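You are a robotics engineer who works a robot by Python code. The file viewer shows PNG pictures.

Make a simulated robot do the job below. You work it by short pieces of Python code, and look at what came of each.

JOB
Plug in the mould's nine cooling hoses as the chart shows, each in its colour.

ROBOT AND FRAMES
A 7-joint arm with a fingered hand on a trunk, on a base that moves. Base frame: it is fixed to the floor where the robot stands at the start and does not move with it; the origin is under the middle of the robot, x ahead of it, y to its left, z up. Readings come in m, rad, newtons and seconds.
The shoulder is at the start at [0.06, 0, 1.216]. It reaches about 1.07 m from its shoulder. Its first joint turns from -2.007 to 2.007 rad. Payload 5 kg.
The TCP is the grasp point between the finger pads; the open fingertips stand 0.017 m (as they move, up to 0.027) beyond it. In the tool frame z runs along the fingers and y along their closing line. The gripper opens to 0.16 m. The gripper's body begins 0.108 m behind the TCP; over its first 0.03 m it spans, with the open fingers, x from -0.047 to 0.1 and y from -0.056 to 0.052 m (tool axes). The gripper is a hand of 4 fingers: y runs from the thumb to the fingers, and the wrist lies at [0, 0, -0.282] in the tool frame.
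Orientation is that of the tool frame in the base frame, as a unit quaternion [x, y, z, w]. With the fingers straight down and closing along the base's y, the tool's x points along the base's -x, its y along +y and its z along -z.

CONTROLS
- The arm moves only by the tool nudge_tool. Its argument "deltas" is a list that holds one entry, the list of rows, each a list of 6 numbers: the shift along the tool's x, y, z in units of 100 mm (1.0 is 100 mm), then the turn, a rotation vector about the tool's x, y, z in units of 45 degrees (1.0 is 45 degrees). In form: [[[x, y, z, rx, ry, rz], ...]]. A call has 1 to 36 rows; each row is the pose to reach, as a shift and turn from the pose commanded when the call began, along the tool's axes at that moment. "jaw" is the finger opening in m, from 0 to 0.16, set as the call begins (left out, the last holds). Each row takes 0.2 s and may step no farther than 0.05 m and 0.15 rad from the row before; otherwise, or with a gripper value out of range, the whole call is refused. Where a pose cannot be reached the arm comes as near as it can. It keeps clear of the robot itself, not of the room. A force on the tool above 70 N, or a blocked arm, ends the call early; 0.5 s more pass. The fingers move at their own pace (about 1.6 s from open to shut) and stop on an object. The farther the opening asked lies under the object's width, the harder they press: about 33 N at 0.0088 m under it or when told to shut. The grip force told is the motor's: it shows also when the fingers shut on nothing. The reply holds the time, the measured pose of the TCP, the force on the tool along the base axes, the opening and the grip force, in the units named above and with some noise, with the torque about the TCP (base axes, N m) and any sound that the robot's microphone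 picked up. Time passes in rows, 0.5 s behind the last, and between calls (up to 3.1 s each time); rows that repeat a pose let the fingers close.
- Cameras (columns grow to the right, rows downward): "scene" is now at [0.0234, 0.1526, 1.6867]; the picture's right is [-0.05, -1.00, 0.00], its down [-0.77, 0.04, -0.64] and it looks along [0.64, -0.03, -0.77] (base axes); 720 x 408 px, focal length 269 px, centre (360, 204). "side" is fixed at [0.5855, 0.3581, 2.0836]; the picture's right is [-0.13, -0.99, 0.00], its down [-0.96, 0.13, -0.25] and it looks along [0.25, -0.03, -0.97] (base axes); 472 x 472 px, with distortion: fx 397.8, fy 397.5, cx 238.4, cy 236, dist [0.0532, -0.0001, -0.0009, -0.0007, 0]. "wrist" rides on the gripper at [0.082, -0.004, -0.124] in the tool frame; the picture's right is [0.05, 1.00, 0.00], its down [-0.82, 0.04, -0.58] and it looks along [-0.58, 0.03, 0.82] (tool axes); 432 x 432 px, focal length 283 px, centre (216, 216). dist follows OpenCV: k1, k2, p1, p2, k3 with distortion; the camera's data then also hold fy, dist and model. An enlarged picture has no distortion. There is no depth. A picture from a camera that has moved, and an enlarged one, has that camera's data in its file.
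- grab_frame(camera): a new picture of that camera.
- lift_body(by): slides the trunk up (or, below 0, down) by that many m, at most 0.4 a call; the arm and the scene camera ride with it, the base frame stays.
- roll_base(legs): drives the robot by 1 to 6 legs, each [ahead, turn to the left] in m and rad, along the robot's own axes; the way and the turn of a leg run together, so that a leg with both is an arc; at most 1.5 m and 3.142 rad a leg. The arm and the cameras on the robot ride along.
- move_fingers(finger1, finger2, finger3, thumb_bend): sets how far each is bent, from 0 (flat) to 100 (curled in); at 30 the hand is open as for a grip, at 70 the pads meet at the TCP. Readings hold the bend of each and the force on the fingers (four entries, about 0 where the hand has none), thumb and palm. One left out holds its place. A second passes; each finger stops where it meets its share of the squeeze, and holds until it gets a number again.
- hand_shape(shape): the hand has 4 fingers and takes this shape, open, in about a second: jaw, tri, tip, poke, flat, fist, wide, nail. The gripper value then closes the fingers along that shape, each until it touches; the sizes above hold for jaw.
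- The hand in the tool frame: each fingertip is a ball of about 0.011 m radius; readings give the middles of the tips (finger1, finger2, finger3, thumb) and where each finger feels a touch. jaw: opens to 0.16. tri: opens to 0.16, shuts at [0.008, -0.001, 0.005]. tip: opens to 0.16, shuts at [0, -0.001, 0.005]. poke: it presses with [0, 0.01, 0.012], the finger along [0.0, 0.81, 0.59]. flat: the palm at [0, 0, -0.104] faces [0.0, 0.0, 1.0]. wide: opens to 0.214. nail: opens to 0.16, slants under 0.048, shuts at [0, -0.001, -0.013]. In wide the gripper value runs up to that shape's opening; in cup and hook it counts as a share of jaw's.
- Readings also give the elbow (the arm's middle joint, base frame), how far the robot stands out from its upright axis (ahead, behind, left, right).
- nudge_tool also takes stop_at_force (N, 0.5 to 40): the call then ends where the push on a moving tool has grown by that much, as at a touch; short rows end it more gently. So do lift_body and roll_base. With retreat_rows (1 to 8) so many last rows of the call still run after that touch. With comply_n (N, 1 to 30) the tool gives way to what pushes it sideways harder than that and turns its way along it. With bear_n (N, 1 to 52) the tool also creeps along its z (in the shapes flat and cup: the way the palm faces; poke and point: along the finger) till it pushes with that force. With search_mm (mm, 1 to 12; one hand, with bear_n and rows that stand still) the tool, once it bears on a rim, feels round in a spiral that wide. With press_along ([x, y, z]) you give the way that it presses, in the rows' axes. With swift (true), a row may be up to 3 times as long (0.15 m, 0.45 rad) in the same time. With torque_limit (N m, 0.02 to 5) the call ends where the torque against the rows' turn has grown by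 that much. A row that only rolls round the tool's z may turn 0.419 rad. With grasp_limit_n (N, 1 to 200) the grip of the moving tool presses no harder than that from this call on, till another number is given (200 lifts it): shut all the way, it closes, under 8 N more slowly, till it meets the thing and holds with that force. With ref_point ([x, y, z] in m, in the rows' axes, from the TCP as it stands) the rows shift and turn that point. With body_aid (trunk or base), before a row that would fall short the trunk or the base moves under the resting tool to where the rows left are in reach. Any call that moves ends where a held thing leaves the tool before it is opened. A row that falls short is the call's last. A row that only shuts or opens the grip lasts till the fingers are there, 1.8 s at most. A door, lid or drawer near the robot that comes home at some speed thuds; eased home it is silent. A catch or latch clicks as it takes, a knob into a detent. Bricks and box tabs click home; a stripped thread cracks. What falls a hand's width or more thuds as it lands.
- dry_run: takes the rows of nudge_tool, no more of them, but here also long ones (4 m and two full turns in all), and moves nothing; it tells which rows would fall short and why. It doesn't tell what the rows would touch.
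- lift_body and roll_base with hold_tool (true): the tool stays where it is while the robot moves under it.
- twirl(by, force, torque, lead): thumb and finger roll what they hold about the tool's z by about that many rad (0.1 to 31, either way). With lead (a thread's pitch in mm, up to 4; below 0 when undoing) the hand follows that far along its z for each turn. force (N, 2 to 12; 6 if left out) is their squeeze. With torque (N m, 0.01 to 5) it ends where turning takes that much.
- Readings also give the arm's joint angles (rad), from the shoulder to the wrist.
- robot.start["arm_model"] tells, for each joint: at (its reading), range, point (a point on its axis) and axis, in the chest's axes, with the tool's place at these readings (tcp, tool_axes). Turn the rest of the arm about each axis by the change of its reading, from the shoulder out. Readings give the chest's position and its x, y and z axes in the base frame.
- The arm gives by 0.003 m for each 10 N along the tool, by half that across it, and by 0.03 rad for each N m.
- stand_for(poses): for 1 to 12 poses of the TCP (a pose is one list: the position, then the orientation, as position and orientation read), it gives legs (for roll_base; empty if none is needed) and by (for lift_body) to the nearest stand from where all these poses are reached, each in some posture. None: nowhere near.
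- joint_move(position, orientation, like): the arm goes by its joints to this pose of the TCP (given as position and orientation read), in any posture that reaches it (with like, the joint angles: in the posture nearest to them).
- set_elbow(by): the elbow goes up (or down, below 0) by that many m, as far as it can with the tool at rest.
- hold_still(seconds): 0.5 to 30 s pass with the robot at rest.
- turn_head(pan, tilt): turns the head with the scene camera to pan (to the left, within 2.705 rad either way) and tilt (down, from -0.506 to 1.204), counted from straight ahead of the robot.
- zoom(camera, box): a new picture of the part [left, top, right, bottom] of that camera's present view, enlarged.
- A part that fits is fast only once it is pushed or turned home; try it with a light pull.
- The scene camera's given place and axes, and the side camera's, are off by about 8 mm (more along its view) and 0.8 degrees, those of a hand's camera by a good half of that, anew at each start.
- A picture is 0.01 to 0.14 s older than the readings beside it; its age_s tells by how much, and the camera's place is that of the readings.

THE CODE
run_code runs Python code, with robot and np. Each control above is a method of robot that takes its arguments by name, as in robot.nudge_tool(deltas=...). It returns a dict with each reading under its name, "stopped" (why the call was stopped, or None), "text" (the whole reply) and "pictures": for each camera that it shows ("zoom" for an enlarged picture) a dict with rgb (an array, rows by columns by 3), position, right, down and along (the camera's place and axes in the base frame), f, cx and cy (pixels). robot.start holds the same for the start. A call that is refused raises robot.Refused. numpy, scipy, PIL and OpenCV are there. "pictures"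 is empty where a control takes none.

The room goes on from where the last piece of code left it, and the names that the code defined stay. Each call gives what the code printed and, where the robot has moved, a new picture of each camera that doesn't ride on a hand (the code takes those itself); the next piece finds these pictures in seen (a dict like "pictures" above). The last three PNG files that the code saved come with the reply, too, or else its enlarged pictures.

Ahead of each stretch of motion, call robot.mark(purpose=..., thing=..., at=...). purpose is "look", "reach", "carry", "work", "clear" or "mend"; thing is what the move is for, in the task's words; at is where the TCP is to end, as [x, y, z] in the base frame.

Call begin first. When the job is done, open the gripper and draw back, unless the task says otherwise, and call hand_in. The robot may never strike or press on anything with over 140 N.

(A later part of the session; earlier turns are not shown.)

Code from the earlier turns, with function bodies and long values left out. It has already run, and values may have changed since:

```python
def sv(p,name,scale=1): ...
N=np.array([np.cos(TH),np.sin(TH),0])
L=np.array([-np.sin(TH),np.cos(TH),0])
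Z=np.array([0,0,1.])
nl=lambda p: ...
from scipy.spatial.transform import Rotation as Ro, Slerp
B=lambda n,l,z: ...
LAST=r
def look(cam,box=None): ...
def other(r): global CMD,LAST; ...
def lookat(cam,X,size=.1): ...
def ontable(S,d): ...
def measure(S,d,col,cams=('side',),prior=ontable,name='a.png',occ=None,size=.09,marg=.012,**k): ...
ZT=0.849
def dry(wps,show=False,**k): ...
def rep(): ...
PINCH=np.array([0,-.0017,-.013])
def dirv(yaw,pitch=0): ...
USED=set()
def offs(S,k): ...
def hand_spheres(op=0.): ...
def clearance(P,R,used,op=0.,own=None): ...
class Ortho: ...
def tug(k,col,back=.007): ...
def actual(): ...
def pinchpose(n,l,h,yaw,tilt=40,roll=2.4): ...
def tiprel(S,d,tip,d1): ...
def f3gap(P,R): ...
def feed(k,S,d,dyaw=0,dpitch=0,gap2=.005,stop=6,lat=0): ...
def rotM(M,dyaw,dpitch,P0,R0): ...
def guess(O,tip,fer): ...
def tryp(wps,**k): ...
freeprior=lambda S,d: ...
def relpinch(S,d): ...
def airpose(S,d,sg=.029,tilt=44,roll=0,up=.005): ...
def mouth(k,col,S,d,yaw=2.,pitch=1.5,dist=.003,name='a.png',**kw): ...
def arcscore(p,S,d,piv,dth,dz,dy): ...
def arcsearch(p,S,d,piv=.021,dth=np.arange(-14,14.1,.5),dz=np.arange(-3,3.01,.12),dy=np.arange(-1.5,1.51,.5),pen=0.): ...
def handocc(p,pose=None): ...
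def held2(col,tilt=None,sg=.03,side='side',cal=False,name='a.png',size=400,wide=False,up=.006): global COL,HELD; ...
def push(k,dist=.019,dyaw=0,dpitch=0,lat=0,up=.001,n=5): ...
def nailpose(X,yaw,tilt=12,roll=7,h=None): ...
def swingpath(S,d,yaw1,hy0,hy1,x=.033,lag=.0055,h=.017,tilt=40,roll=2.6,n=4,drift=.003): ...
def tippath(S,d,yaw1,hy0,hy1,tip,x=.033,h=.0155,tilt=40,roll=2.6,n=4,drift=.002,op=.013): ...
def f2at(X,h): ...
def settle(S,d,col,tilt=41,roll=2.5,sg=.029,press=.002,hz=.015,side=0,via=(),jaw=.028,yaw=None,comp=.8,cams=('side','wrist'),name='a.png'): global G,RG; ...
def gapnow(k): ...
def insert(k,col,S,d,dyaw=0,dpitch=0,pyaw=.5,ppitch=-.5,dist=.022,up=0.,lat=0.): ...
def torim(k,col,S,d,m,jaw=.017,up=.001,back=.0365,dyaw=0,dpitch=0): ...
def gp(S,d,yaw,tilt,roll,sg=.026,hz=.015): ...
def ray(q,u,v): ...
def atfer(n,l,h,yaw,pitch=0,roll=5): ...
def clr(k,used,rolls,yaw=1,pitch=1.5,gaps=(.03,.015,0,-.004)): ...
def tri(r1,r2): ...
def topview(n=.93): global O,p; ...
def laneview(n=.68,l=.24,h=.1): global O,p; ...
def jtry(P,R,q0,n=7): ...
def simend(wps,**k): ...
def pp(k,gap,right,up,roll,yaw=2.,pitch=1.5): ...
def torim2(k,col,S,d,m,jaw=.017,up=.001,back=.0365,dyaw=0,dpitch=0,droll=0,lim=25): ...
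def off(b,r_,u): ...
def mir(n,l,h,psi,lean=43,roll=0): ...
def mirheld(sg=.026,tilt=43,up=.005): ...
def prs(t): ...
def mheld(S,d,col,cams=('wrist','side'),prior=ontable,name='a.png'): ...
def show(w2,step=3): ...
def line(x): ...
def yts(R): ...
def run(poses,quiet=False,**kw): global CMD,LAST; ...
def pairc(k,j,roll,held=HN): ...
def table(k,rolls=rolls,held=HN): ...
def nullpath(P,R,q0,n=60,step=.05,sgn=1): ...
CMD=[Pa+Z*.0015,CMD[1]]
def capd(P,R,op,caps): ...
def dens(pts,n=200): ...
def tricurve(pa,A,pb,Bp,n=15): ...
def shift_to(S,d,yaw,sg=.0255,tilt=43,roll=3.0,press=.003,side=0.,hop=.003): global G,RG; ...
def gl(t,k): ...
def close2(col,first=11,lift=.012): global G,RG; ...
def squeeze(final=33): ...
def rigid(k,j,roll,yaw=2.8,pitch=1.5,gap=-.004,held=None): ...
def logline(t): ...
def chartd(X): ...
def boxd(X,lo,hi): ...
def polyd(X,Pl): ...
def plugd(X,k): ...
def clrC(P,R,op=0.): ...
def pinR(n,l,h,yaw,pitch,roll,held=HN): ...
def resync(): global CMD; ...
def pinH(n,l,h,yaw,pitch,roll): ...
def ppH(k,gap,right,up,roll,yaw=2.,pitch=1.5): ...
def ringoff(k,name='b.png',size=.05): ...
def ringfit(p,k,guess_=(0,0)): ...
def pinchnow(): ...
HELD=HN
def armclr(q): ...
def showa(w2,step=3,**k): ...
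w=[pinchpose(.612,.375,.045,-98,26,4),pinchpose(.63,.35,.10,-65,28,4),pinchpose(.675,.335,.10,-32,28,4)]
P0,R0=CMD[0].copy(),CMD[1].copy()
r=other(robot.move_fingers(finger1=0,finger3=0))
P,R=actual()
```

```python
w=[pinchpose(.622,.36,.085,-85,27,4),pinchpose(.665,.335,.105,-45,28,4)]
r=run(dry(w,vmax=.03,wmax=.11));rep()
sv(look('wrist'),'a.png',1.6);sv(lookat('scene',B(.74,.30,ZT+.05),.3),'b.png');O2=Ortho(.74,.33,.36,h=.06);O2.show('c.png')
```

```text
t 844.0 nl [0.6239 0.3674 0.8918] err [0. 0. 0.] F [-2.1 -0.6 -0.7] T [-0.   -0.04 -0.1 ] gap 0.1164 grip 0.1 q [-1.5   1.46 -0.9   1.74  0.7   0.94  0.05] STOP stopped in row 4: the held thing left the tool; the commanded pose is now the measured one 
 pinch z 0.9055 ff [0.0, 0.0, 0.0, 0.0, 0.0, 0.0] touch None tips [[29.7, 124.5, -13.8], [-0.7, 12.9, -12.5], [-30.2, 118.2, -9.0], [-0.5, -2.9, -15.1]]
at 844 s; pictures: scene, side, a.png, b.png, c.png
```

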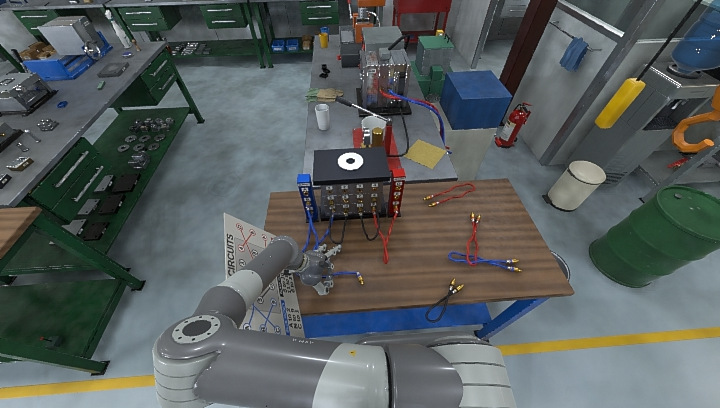

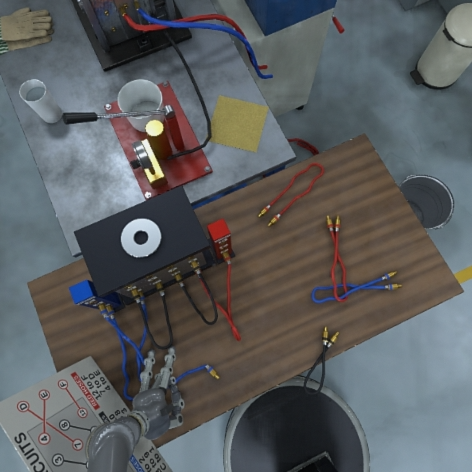

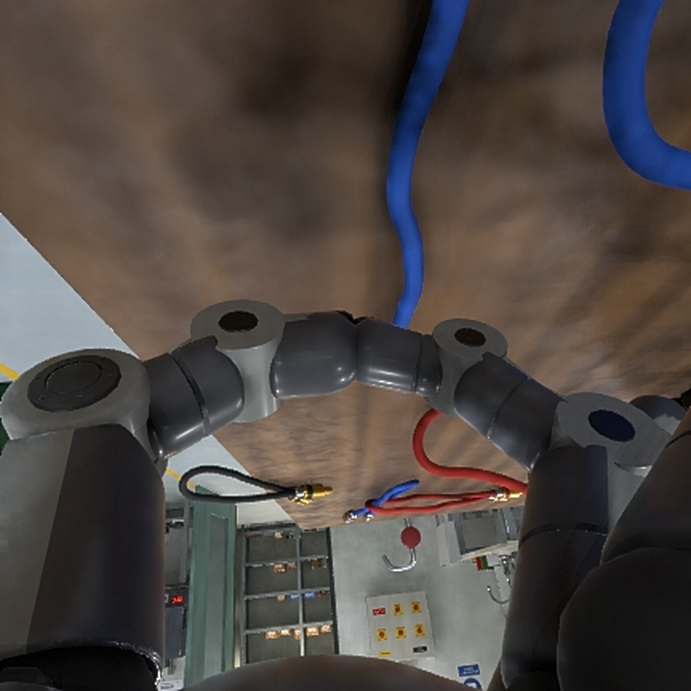

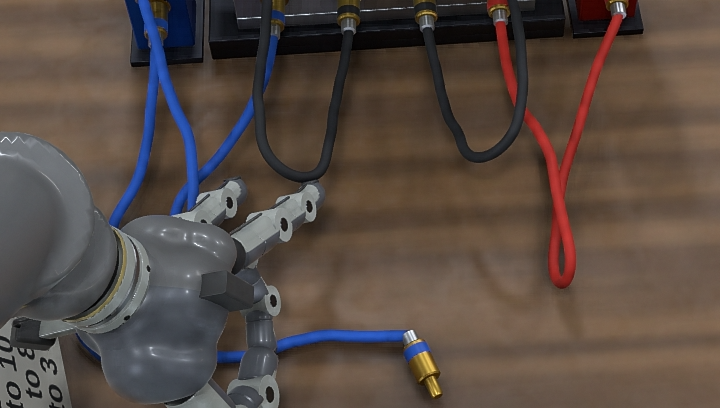

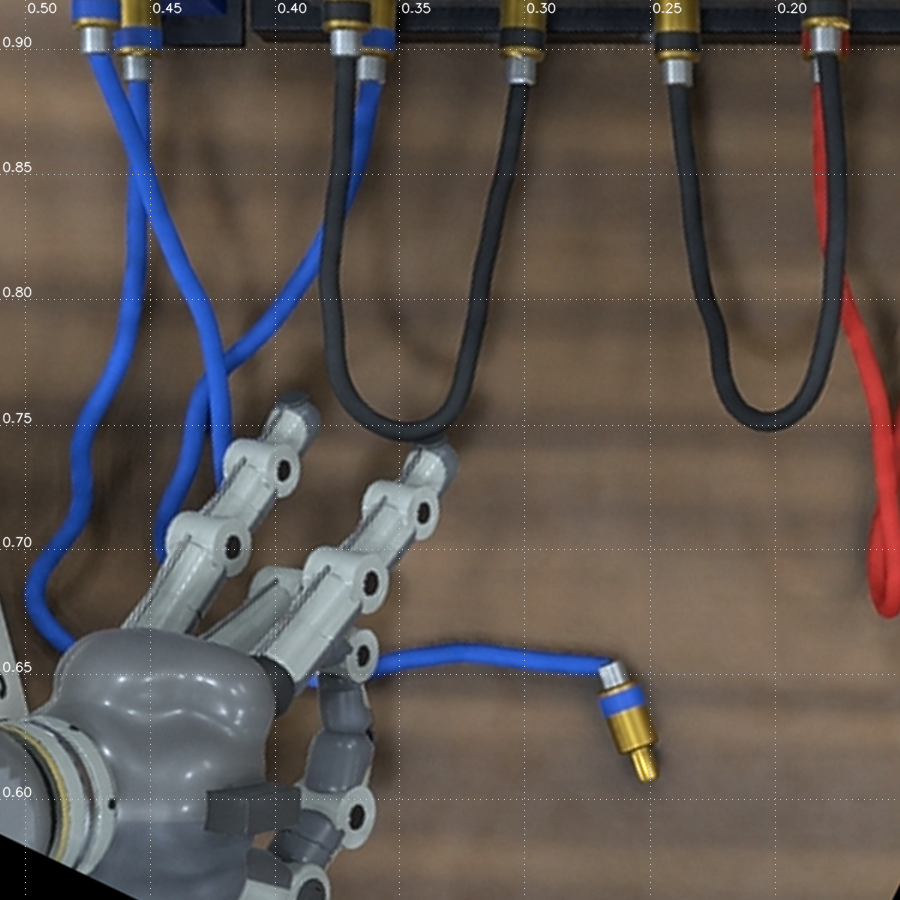

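```python
O=Ortho(.66,.26,.3,h=.009);O.show('b.png')
S,d=guess(O,(498,555),(420,468)) if False else (B(.618,.258,ZT+.0089),dirv(-160,0))
S,d,im=measure(S,d,'b',cams=('side',))
for yaw in (-160,-168,-175):
    G_,R_=gp(S,d,yaw,43,3,sg=.026,hz=.0162);nm,H=hand_spheres(.012);X=G_+H[:,:3]@R_.T
    print(yaw,{k:(nl(X[nm==k][i])-[0,0,ZT]).round(3).tolist() for k,i in (('cam',0),('f1',-1),('f3',-1),('wrist',0),('wrist',-1))})
G_,R_=gp(S,d,-168,43,3,sg=.026,hz=.0162)
O3=Ortho(.72,.26,.4,h=.009);O3.show('c.png',hands=[(G_,R_,.012)],plugs=[(S,d)],hmax=.07)
```

```text
plug [0.618  0.2584 0.8579] (-158.9, -0.1) 220
-160 {'cam': [0.766, 0.323, 0.041], 'f1': [0.713, 0.158, 0.01], 'f3': [0.671, 0.145, 0.051], 'wrist': [0.805, 0.352, 0.21]}
-168 {'cam': [0.773, 0.306, 0.041], 'f1': [0.697, 0.15, 0.01], 'f3': [0.654, 0.143, 0.051], 'wrist': [0.815, 0.329, 0.21]}
-175 {'cam': [0.776, 0.29, 0.041], 'f1': [0.682, 0.144, 0.01], 'f3': [0.638, 0.142, 0.051], 'wrist': [0.821, 0.307, 0.21]}
at 844 s; pictures: b.png, a.png, c.png
```

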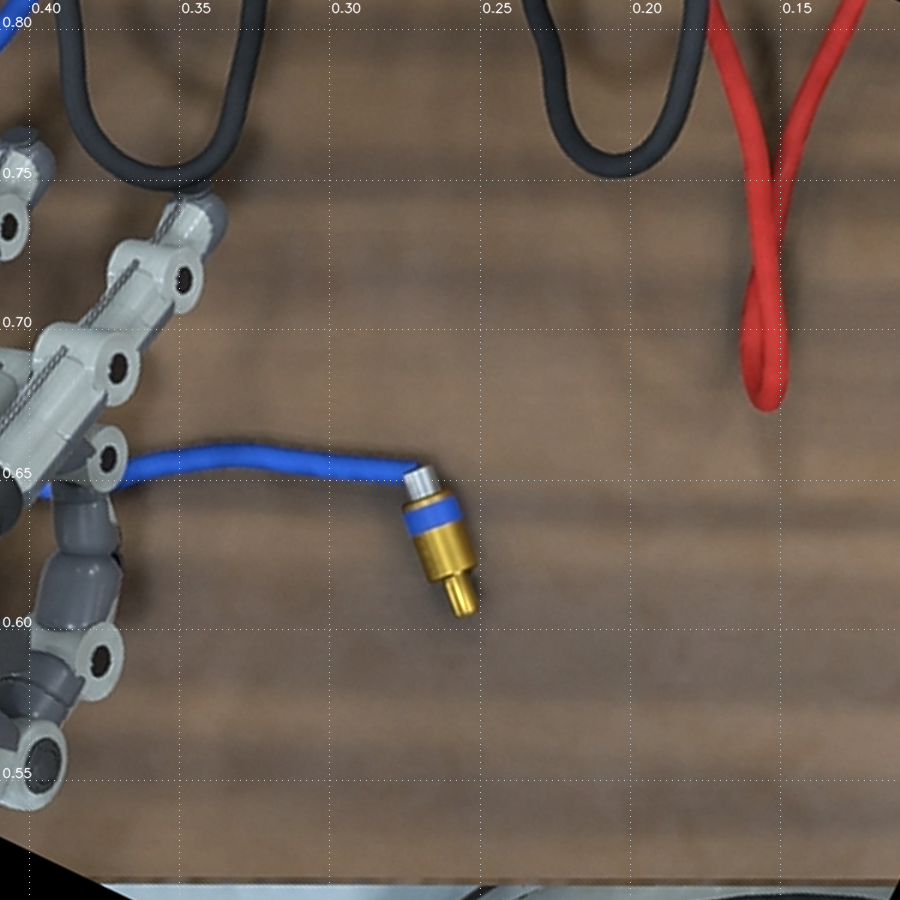

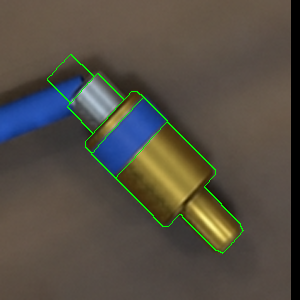

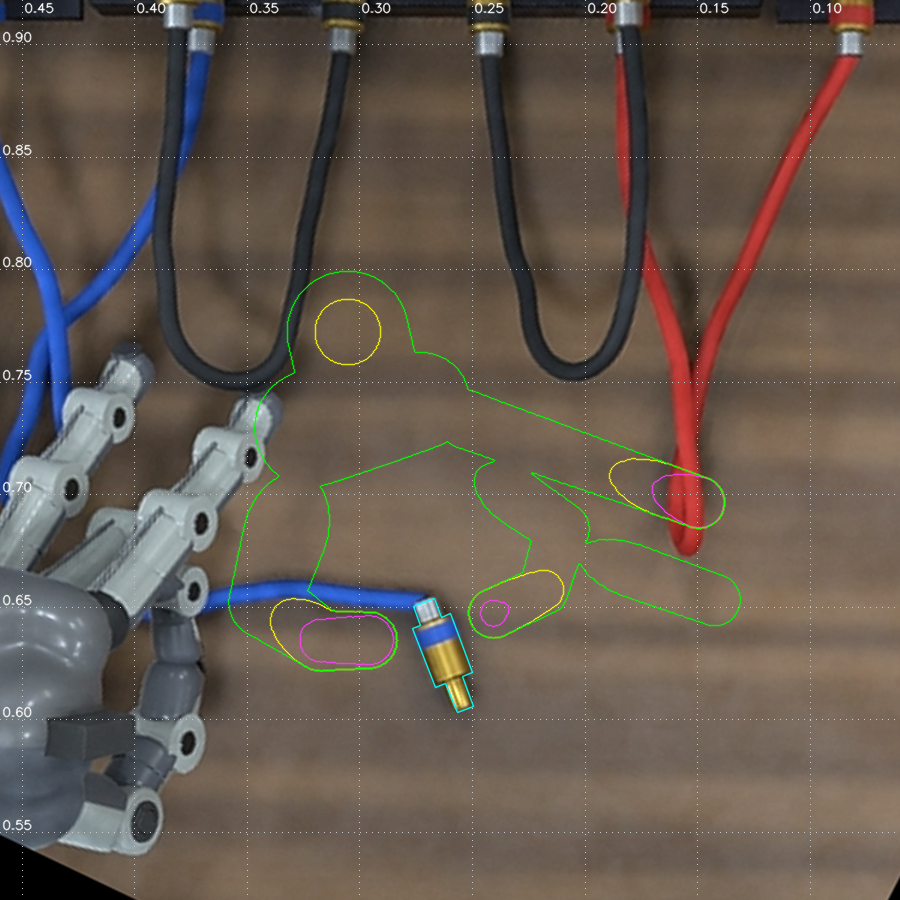

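```python
Sb,db=S.copy(),d.copy()
Gh,Rh=gp(S,d,-167,43,3,sg=-.014,hz=.027)
print(nl(Gh+Rh@PINCH)-[0,0,ZT])
w=[pinchpose(.605,.34,.125,-110,32,3),pinchpose(.595,.265,.125,-160,42,3),(Gh+Z*.04,Rh),(Gh,Rh)]
showa(w,2)
```

```text
[0.6049 0.2534 0.027 ]
[0.619 0.369 0.064] [-1.49  1.46 -0.92  1.74  0.67  0.98  0.07  0.  ] (0.089, array([0.29, 0.52, 1.39])) (45, 'cam')
[0.608 0.346 0.11 ] [-1.48  1.42 -0.99  1.76  0.53  1.19  0.13  0.  ] (0.119, array([0.3 , 0.52, 1.41])) (86, 'cam')
[0.603 0.323 0.125] [-1.39  1.43 -1.01  1.71  0.44  1.39  0.21  0.  ] (0.145, array([0.33, 0.51, 1.41])) (121, 'cam')
[0.6   0.302 0.125] [-1.28  1.45 -1.01  1.65  0.39  1.56  0.28  0.  ] (0.168, array([0.37, 0.5 , 1.4 ])) (155, 'cam')
[0.597 0.281 0.125] [-1.17  1.47 -1.    1.61  0.35  1.71  0.34  0.  ] (0.193, array([0.41, 0.48, 1.39])) (182, 'th')
[0.599 0.26  0.102] [-1.04  1.53 -0.98  1.54  0.36  1.82  0.41  0.  ] (0.206, array([0.46, 0.45, 1.36])) (189, 'th')
[0.605 0.253 0.039] [-0.96  1.66 -0.95  1.4   0.44  1.83  0.48  0.  ] (0.195, array([0.48, 0.43, 1.31])) (171, 'th')
[0.605 0.253 0.027] [-0.95  1.68 -0.94  1.38  0.45  1.82  0.49  0.  ] (0.192, array([0.48, 0.43, 1.31])) (168, 'th')
14 every row is in reach
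at 844 s; pictures: scene, side
```

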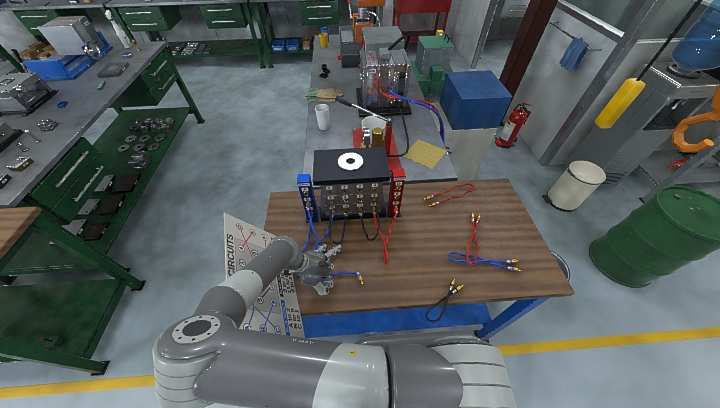

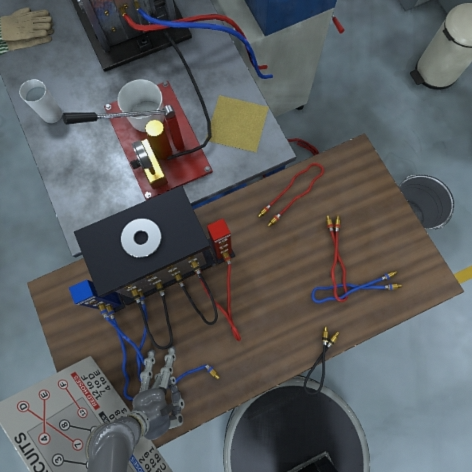

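```python
Gf,Rf=gp(S,d,-167,43,3,sg=.026,hz=.0162)
robot.mark(purpose='reach',thing='second plug of the blue hose from C',at=Gf.tolist())
r=run(dry(w,rad=[.04,.04,.02]),jaw=.029);rep();print(r['shape'])
S,d,im=measure(Sb,db,'b',cams=('side','wrist'),occ=handocc);relpinch(S,d)
sv(look('wrist'),'b.png',1.6);Ortho(.70,.26,.36,h=.009).show('c.png')
```

```text
t 847.8 nl [0.5939 0.2479 0.869 ] err [-3.1455 -0.6138  2.2794] F [ 0.2 -0.6  1.1] T [-0.04 -0.05 -0.02] gap 0.0287 grip 0.1 q [-0.95  1.66 -0.93  1.39  0.45  1.81  0.5 ]  
 pinch z 0.8774 ff [0.0, 0.0, 0.0, 0.1, 0.1, 0.0] touch None tips [[29.9, 125.1, -15.1], [0.2, 25.1, -12.4], [-30.1, 124.8, -15.2], [-0.2, -26.9, -14.3]]
nail
plug [0.6182 0.2588 0.8576] (-156.9, -4.2) 331
pinch back -14.8 left -2.2 up 21.2 | tilt 47.4 yaw 7.5
at 848 s; pictures: scene, side, a.png, b.png, c.png
```

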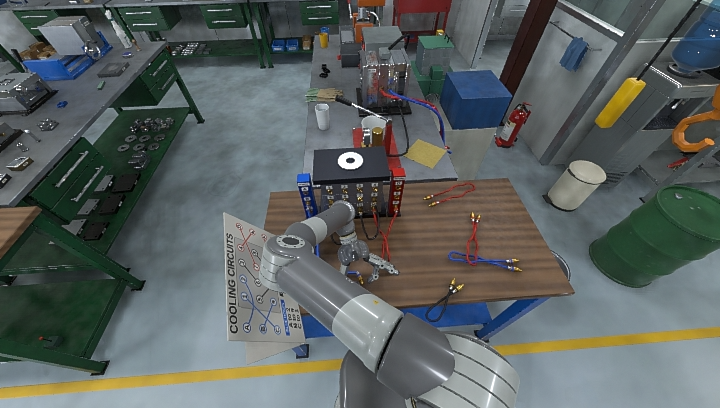

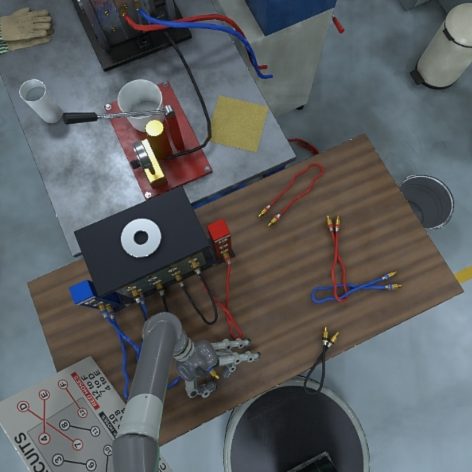

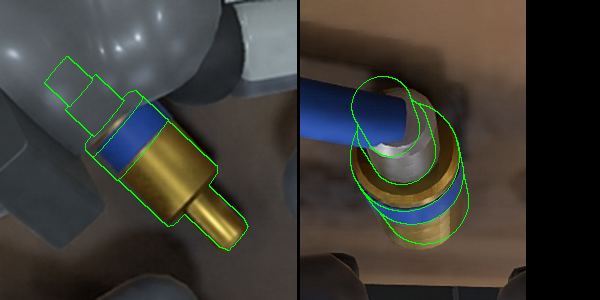

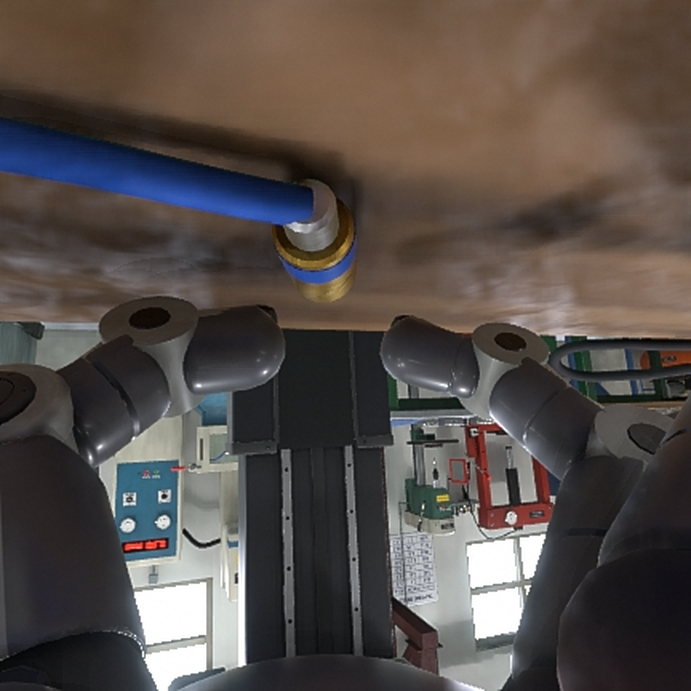

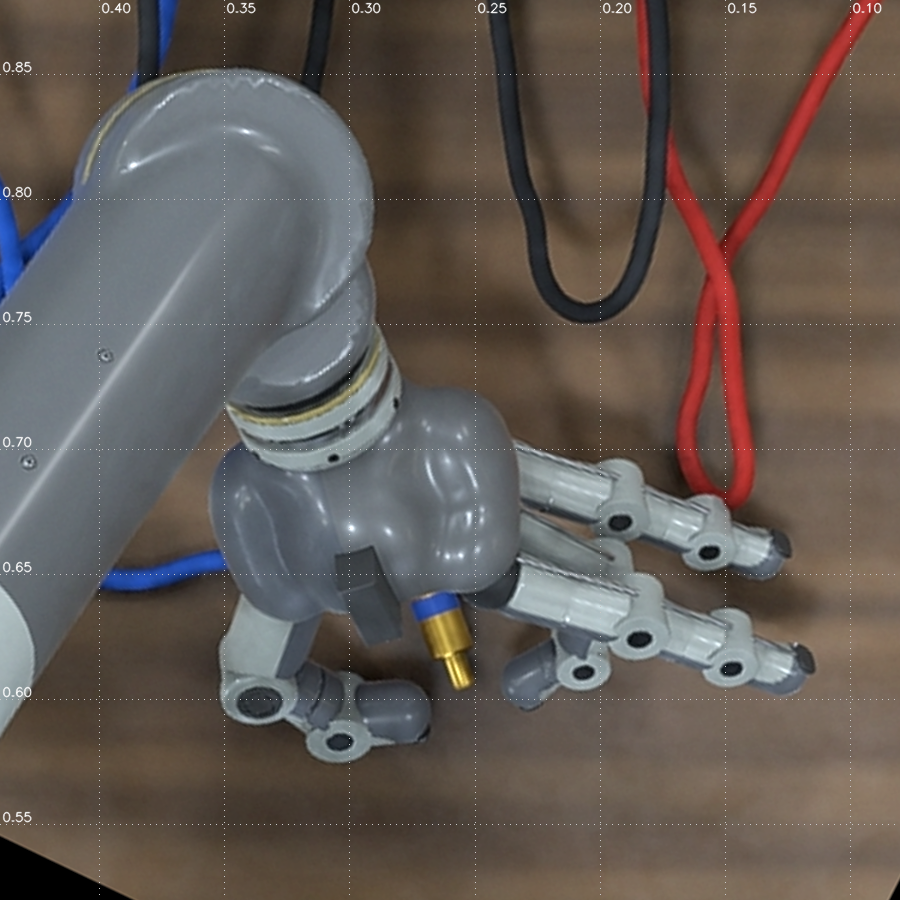

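```python
resync()
S1,d1,im=measure(Sb,db,'b',cams=('wrist',),occ=handocc,prior=lambda S,d:ontable(S,d)+(((d-db)@np.cross(Z,db))/.01)**2+(((S-Sb)@db)/.0005)**2 if np.ndim(ontable(Sb,db))==0 else np.r_[ontable(S,d),((d-db)@np.cross(Z,db))/.01,((S-Sb)@db)/.0005],name='b.png')
print((S1-Sb)@np.cross(Z,db))
S=Sb+np.cross(Z,db)*np.clip((S1-Sb)@np.cross(Z,db),-.002,.002);d=db
r=shift_to(S,d,-166,sg=.026,press=.0036,hop=.005)
S,d,im=measure(S,d,'b',cams=('wrist','side'),occ=handocc);relpinch(S,d)
Ortho(.70,.26,.36,h=.009).show('c.png')
```

```text
resync [-2.4  2.7  1.4] [ 0.32  0.02 -0.04]
plug [0.6167 0.259  0.8578] (-158.1, -3.0) 309
-0.001018885787069122
t 849.6 nl [0.6332 0.2607 0.8569] err [-1.0657 -4.1502  4.5794] F [-4.3  0.8 10.2] T [-0.   -0.1  -0.24] gap 0.0288 grip 0.1 q [-0.87  1.74 -0.96  1.16  0.4   1.9   0.55]  
 pinch z 0.8641 ff [3.1, 0.1, 0.0, 0.0, 7.7, 0.0] touch [[0.0358, 0.1259, -0.0088], None, None, [0.0072, -0.0277, -0.0036]] tips [[30.1, 124.8, -16.0], [0.2, 25.1, -12.4], [-30.1, 124.8, -15.2], [-0.1, -27.3, -14.8]]
plug [0.6184 0.2585 0.8576] (-157.6, -3.5) 399
pinch back 24.4 left 0.8 up 5.8 | tilt 46.8 yaw 6.4
at 850 s; pictures: scene, side, b.png, a.png, c.png
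```

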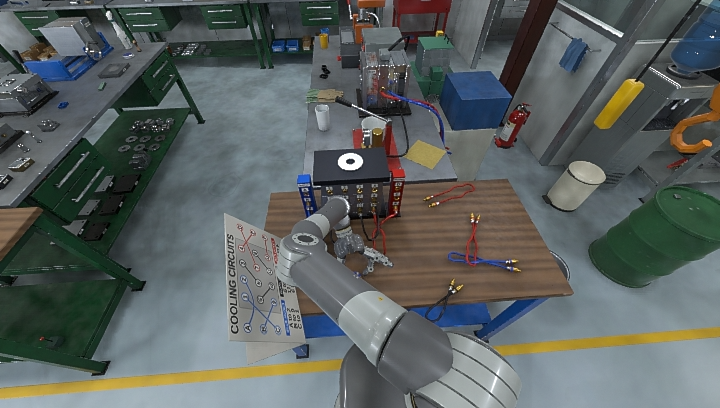

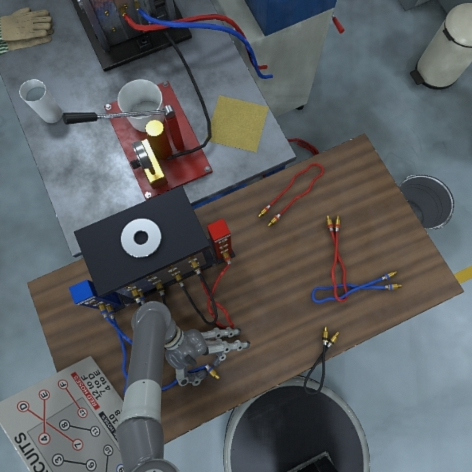

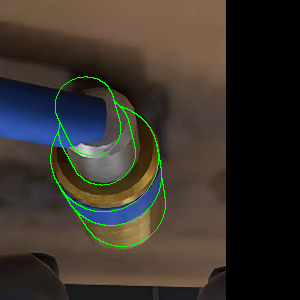

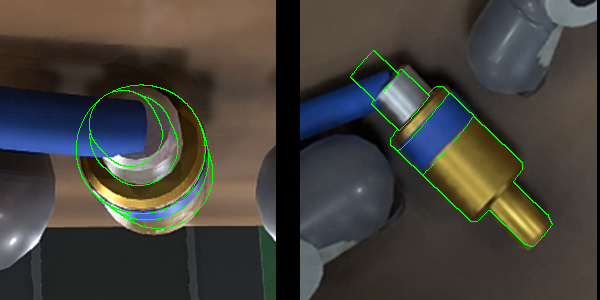

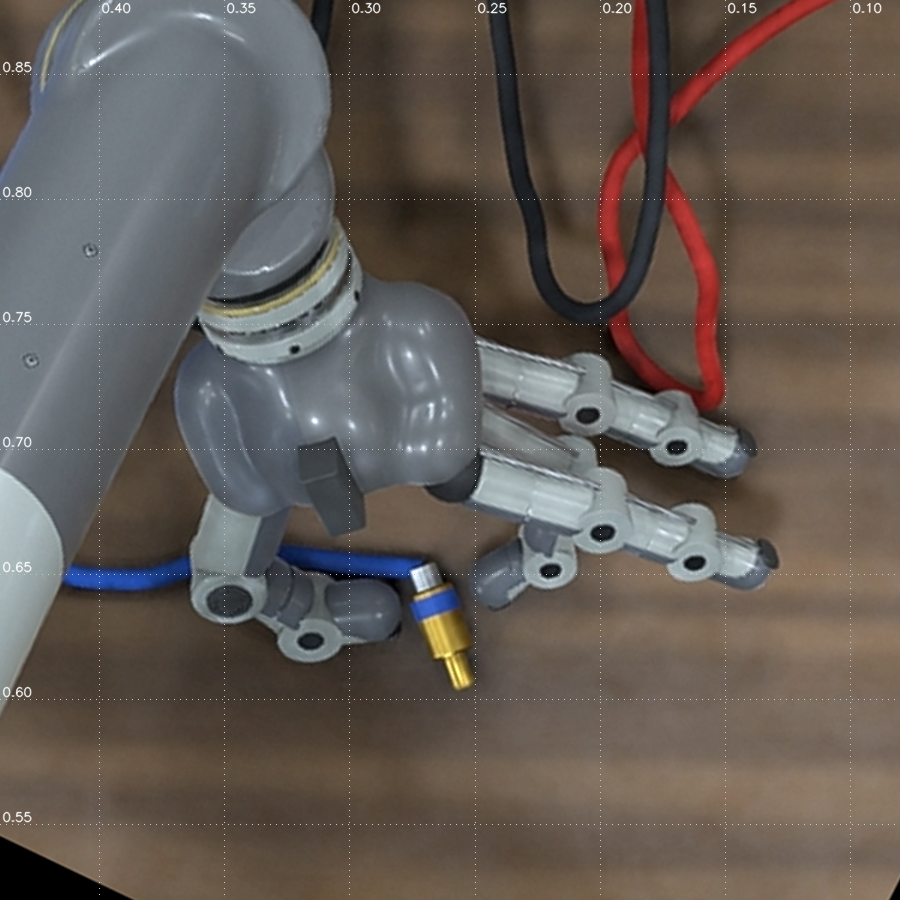

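```python
ok=close2('b');print(ok)
if ok: print(squeeze())
S,d,im=held2('b',tilt=43,sg=.025,wide=True)
sv(look('wrist'),'b.png',1.6)
```

```text
pinch z 0.8646 ff [6.0, 8.8, 0.0, 0.0, 11.3, 0.1] touch [[0.0355, 0.1218, -0.007], [-0.0003, 0.0061, -0.0075], None, [0.0032, -0.0129, -0.0093]] tips [[31.0, 121.1, -13.6], [-0.2, 13.7, -11.1], [-30.2, 111.6, -4.6], [-0.7, -19.9, -14.9]]
gap 0.0101 g 11.0
 pinch z 0.8741 ff [3.5, 9.9, 0.0, 0.0, 9.9, 0.1] touch [[0.0355, 0.1099, 0.0001], [0.0001, 0.0061, -0.007], None, [0.0012, -0.0116, -0.0095]] tips [[31.0, 111.3, -5.6], [-0.2, 13.7, -11.1], [-30.1, 96.1, 4.1], [0.4, -19.8, -13.6]]
gap 0.0097 g 11.2 None
True
 pinch z 0.8751 ff [6.0, 28.9, 0.1, 0.0, 29.2, 0.0] touch [[0.0362, 0.1068, 0.0039], [-0.0012, 0.0073, -0.0036], None, [-0.0004, -0.0102, -0.005]] tips [[29.7, 106.4, -1.9], [-0.2, 14.7, -10.2], [-30.3, 94.6, 4.3], [0.4, -18.9, -14.6]]
gap 0.0058 g 33.3 None
 pinch z 0.8736 ff [0.2, 29.6, 0.0, 0.1, 29.7, 0.1] touch [None, [-0.0003, 0.0088, -0.0042], None, [-0.0006, -0.0099, -0.0054]] tips [[30.1, 125.9, -14.7], [-0.2, 14.7, -10.2], [-30.2, 124.4, -15.6], [0.0, -17.8, -12.8]]
True
plug [0.6157 0.2581 0.8676] (-164.8, 0.6) (41.2, 0.0, 0.3, 0.5, 'alt', 26.0) (40.9, 0.2, -0.1, 0.6) | back 26.2 up 5.4, y -0.4, tilt 42.8 yaw -0.5
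at 854 s; pictures: scene, side, a.png, b.png
```

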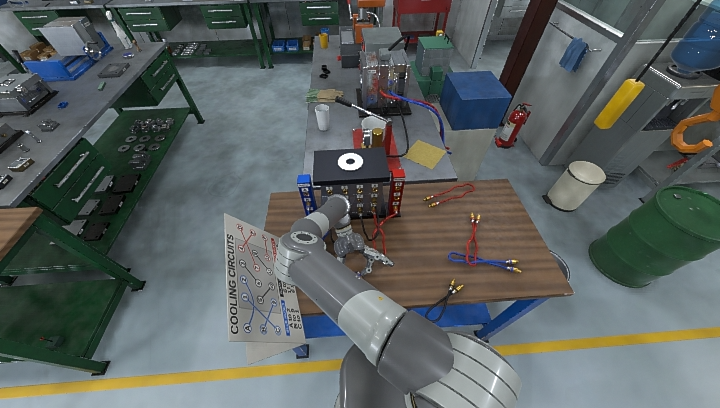

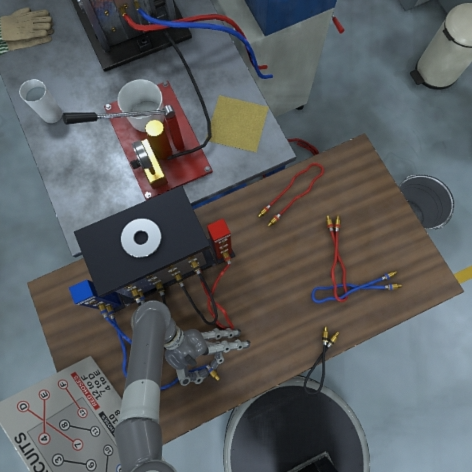

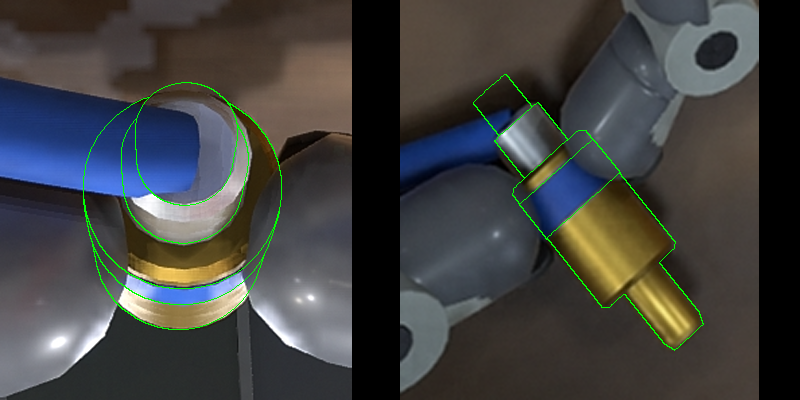

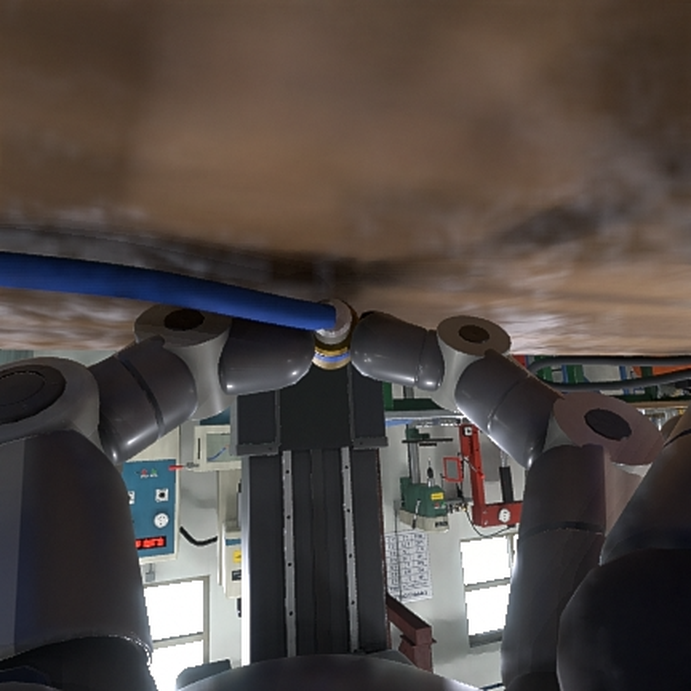

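```python
table('1',held=HELD)
for roll in (-3,3,10,25): print(roll,clearance(*ppH('1',-.004,0,0,roll),USED)[:3])
w=[pinH(.605,.256,.05,-163,0,3),pinH(.60,.26,.13,-150,0,3),pinH(.64,.26,.17,-80,0,3),pinH(.76,.32,.195,-12,1,3),ppH('1',.075,0,.003,3),ppH('1',.03,0,.001,3)]
showa(w,3)
```

```text
port 1        -20    -15    -10     -5      0      5     10     15     20     25     30     40     50     60     70     80
   fixed                                                                                                                  
     A        R-3   f1:3   f1:9  f1:17  f1:12   f1:4                                                                      
     2                                    R-1    R-4    R-7   R-10   R-14   R-14   R-13    R-5  ri:12  ri:11  ri:13  ca:13
     3                                                                                                  pa:4  pa:21  pa:27
     4                                                                                                                wr:6
     6                                                                                                          R-3    R-4
-3 [(np.float64(-6.545467021788938e-05), 'f3-mfL'), (np.float64(0.010971480063381452), 'th-face'), (np.float64(0.02313736821016392), 'th-top')]
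3 [(np.float64(-0.001258590336615368), 'f3-mfL'), (np.float64(0.010894031800827993), 'th-face'), (np.float64(0.026467433382589084), 'th-top')]
10 [(np.float64(-0.0016453989404388737), 'f3-mfL'), (np.float64(0.010810509055795045), 'th-face'), (np.float64(0.022268989050498074), 'f3-top')]
25 [(np.float64(0.01066172039053517), 'th-face'), (np.float64(0.013775368159849453), 'f3-mfL'), (np.float64(0.014263758262971606), 'f3-top')]
[0.632 0.266 0.032] [-0.9   1.69 -0.95  1.25  0.4   1.88  0.51  0.  ] (0.2, array([0.49, 0.41, 1.3 ])) (164, 'th')
[0.602 0.259 0.117] [-1.08  1.5  -0.98  1.55  0.31  1.76  0.32  0.  ] (0.206, array([0.44, 0.46, 1.38])) (198, 'th')
[0.612 0.261 0.142] [-1.22  1.46 -1.    1.62  0.26  1.58  0.19  0.  ] (0.184, array([0.39, 0.49, 1.4 ])) (185, 'cam')
[0.625 0.262 0.154] [-1.37  1.42 -1.01  1.74  0.28  1.31  0.07  0.  ] (0.163, array([0.34, 0.51, 1.41])) (164, 'cam')
[0.638 0.261 0.167] [-1.5   1.37 -1.01  1.9   0.34  0.96 -0.06  0.  ] (0.158, array([0.29, 0.52, 1.43])) (160, 'cam')
[0.669 0.276 0.176] [-1.56  1.3  -0.98  2.01  0.4   0.59 -0.19  0.  ] (0.164, array([0.27, 0.52, 1.46])) (161, 'cam')
[0.708 0.295 0.184] [-1.5   1.19 -0.91  2.1   0.42  0.17 -0.34  0.  ] (0.189, array([0.29, 0.5 , 1.5 ])) (176, 'cam')
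[0.747 0.314 0.192] [-1.32  1.04 -0.78  2.17  0.31 -0.27 -0.45  0.  ] (0.229, array([0.34, 0.47, 1.54])) (160, 'f1')
[0.828 0.356 0.193] [-1.03  1.   -0.64  2.02  0.01 -0.47 -0.53  0.  ] (0.249, array([0.43, 0.42, 1.56])) (135, 'f1')
[0.866 0.357 0.192] [-0.94  1.02 -0.61  1.9  -0.07 -0.42 -0.54  0.  ] (0.257, array([0.45, 0.4 , 1.55])) (141, 'f1')
27 every row is in reach
at 854 s; pictures: scene, side
```

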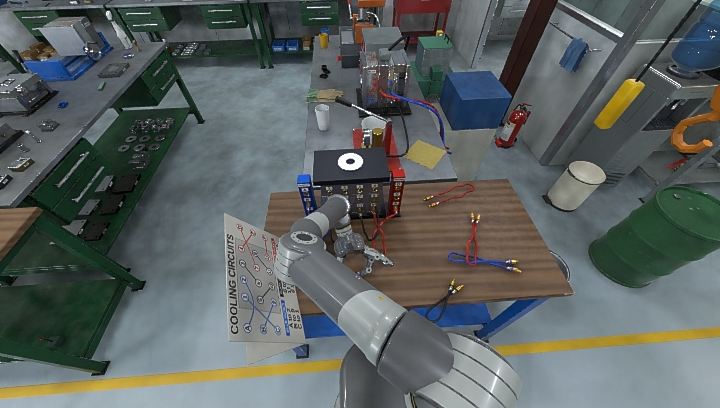

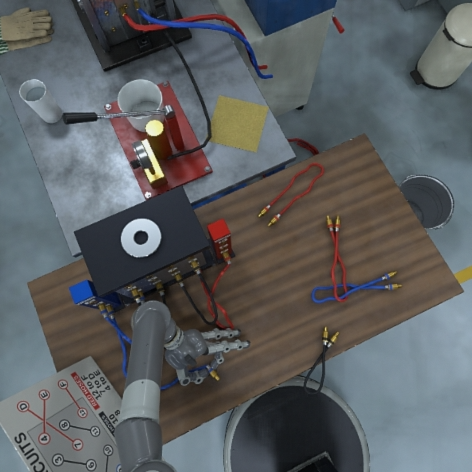

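```python
w=[pinH(.61,.258,.05,-163,0,3),pinH(.615,.27,.125,-150,0,3),pinH(.66,.275,.16,-80,0,5),pinH(.76,.33,.19,-12,1,18),ppH('1',.075,0,.002,25),ppH('1',.03,0,.001,25)]
robot.mark(purpose='carry',thing='second plug of the blue hose from C, to port 1',at=ppH('1',0,0,0,25)[0].tolist())
r=run(dry(w,rad=[.03,.05,.06,.05,.03],vmax=.034,wmax=.125));rep()
resync();S,d,im=held2('b',cal=True,wide=True);print(offs(S+d*.014,'1'))
sv(look('wrist'),'b.png',1.6)
```

```text
t 860.6 nl [0.8758 0.3217 1.0236] err [  0.4126 -38.7433  -8.3928] F [  1.4 -47.6 -15.4] T [-1.89 -0.29  0.64] gap 0.0301 grip 25.8 q [-0.76  1.02 -0.57  1.98 -0.22 -0.82 -0.14]  
 pinch z 1.0319 ff [0.0, 26.1, 0.1, 0.1, 25.6, 0.0] touch [None, [0.0055, 0.006, 0.0004], None, [0.0041, -0.0095, -0.003]] tips [[30.6, 7.9, 11.0], [-0.7, 13.6, -10.2], [-30.0, 126.4, -16.7], [-0.2, -14.5, -14.8]]
resync [  0.2 -37.7  -8.2] [-4.52 -0.08 -0.81]
no sockets
plug [0.8941 0.318  1.0255] (-5.5, -1.7) (7.1, -7.0, -0.3, -0.5, 'alt', 6.9) (7.8, 1.5, 0.1, -0.4) | back 27.0 up 6.0, y -1.9, tilt 42.9 yaw -7.7
[-15.6 -42.7  -8.9]
at 861 s; pictures: scene, side, a.png, b.png
```

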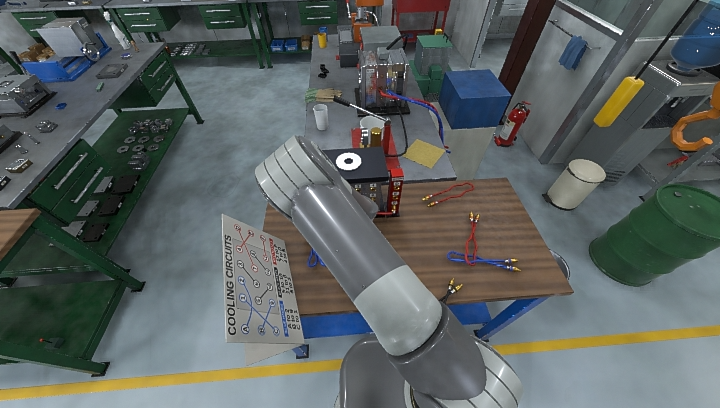

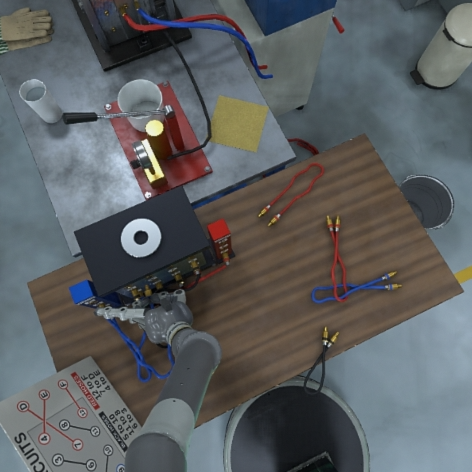

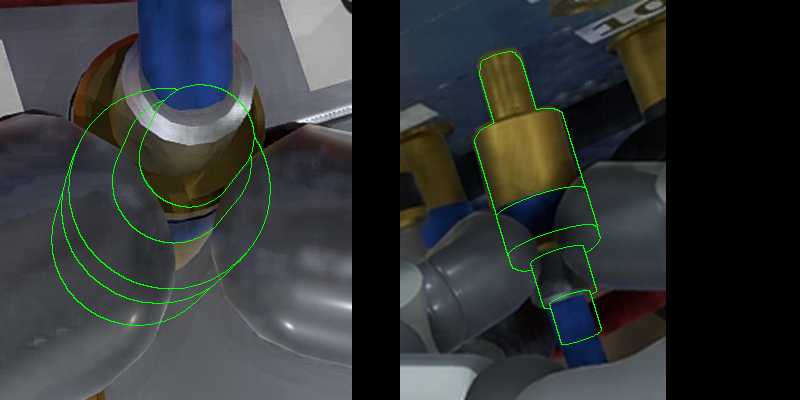

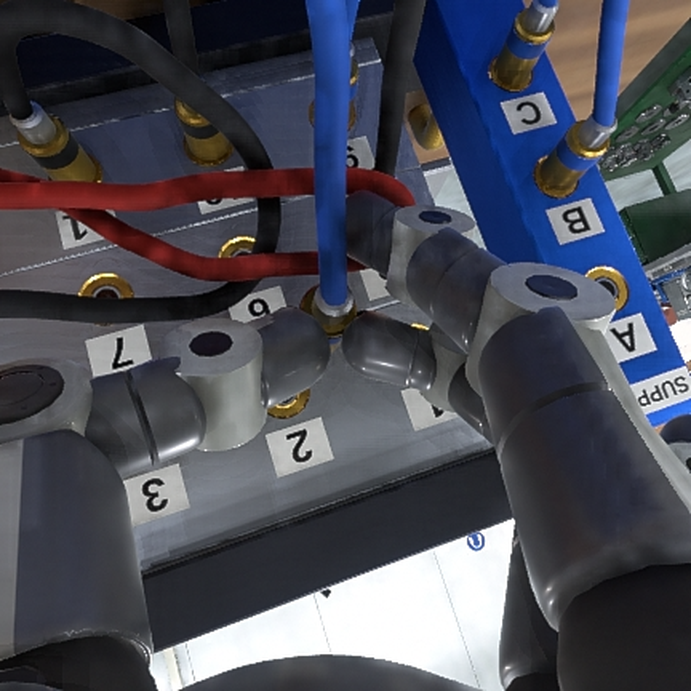

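```python
print(LAST['text'])
rv=np.radians(np.array([-4.52,-.08,-.81]));rvb=N*rv[0]+L*rv[1]+Z*rv[2]
CMD=[CMD[0]-(N*.0002-L*.0377-Z*.0082),Ro.from_rotvec(-rvb).as_matrix()@CMD[1]]
print(nl(CMD[0]),yts(CMD[1]))
P0,R0=CMD[0].copy(),CMD[1].copy()
robot.mark(purpose='mend',thing='red hose hooked on a spare finger',at=(P0-L*.04-Z*.008-N*.01).tolist())
r=run([(P0+(-L*.036-Z*.007-N*.008)*a,R0) for a in (.25,.5,.75,1)]);rep();print(r['bend'],r.get('heard'))
sv(look('wrist'),'a.png',2);sv(lookat('side',B(.85,.25,ZT+.12),.4),'b.png',2)
```

```text
time: 860.6
position: [0.7335, 0.5766, 1.0236]
orientation: [-0.092, 0.909, 0.226, 0.339]
force: [16.0, -44.8, -15.4]
wrist_torque: [-1.71, -0.86, 0.64]
finger_gap: 0.0301
grasp_force: 25.8
shape: fingers
bend: [69.0, 73.0, 0.0, 58.0]
finger forces: [0.0, 26.1, 0.1, 0.1, 25.6, 0.0]
fingertips: [[0.0306, 0.0079, 0.011], [-0.0007, 0.0136, -0.0102], [-0.03, 0.1264, -0.0167], [-0.0002, -0.0145, -0.0148]]
touch: [-, [0.0055, 0.006, 0.0004], -, [0.0041, -0.0095, -0.003]]
joint angles: [-0.759, 1.018, -0.567, 1.981, -0.218, -0.824, -0.143]
elbow: [0.3621, 0.491, 1.5468]
joints allow a turn about the tool's z of: [5.76, -2.793]
trunk travel left (down, up): [-0.981, 0.009]
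robot x, y, heading: [0.1152, 0.1832, 0.297]
stands out: [0.729, 0.302, 0.345, 0.345]
chest position: [0.1187, 0.1795, 1.3719]
chest axes: [[0.9562, 0.2926, -0.0016], [-0.2926, 0.9562, 0.0043], [0.0028, -0.0036, 1.0]]
head pan, tilt: [-0.051, 0.876]
[0.8754 0.3605 1.032 ] (np.float64(0.4), np.float64(43.6), np.float64(22.6))
t 861.8 nl [0.8689 0.2938 1.0188] err [  1.5381 -30.7248  -6.2264] F [  3.2 -39.  -12.9] T [-1.63 -0.26  0.39] gap 0.0476 grip 25.4 q [-0.69  1.02 -0.56  2.02 -0.22 -0.92 -0.14]  
 pinch z 1.0262 ff [0.1, 26.2, 0.1, 0.1, 24.8, 0.0] touch [None, [0.0048, 0.0064, 0.0002], None, [0.0042, -0.0103, -0.0032]] tips [[30.3, 32.7, 14.2], [-0.7, 13.6, -10.2], [-30.0, 126.4, -16.7], [-0.2, -14.5, -14.8]]
[57.0, 73.0, 0.0, 58.0] None
at 862 s; pictures: scene, side, a.png, b.png
```

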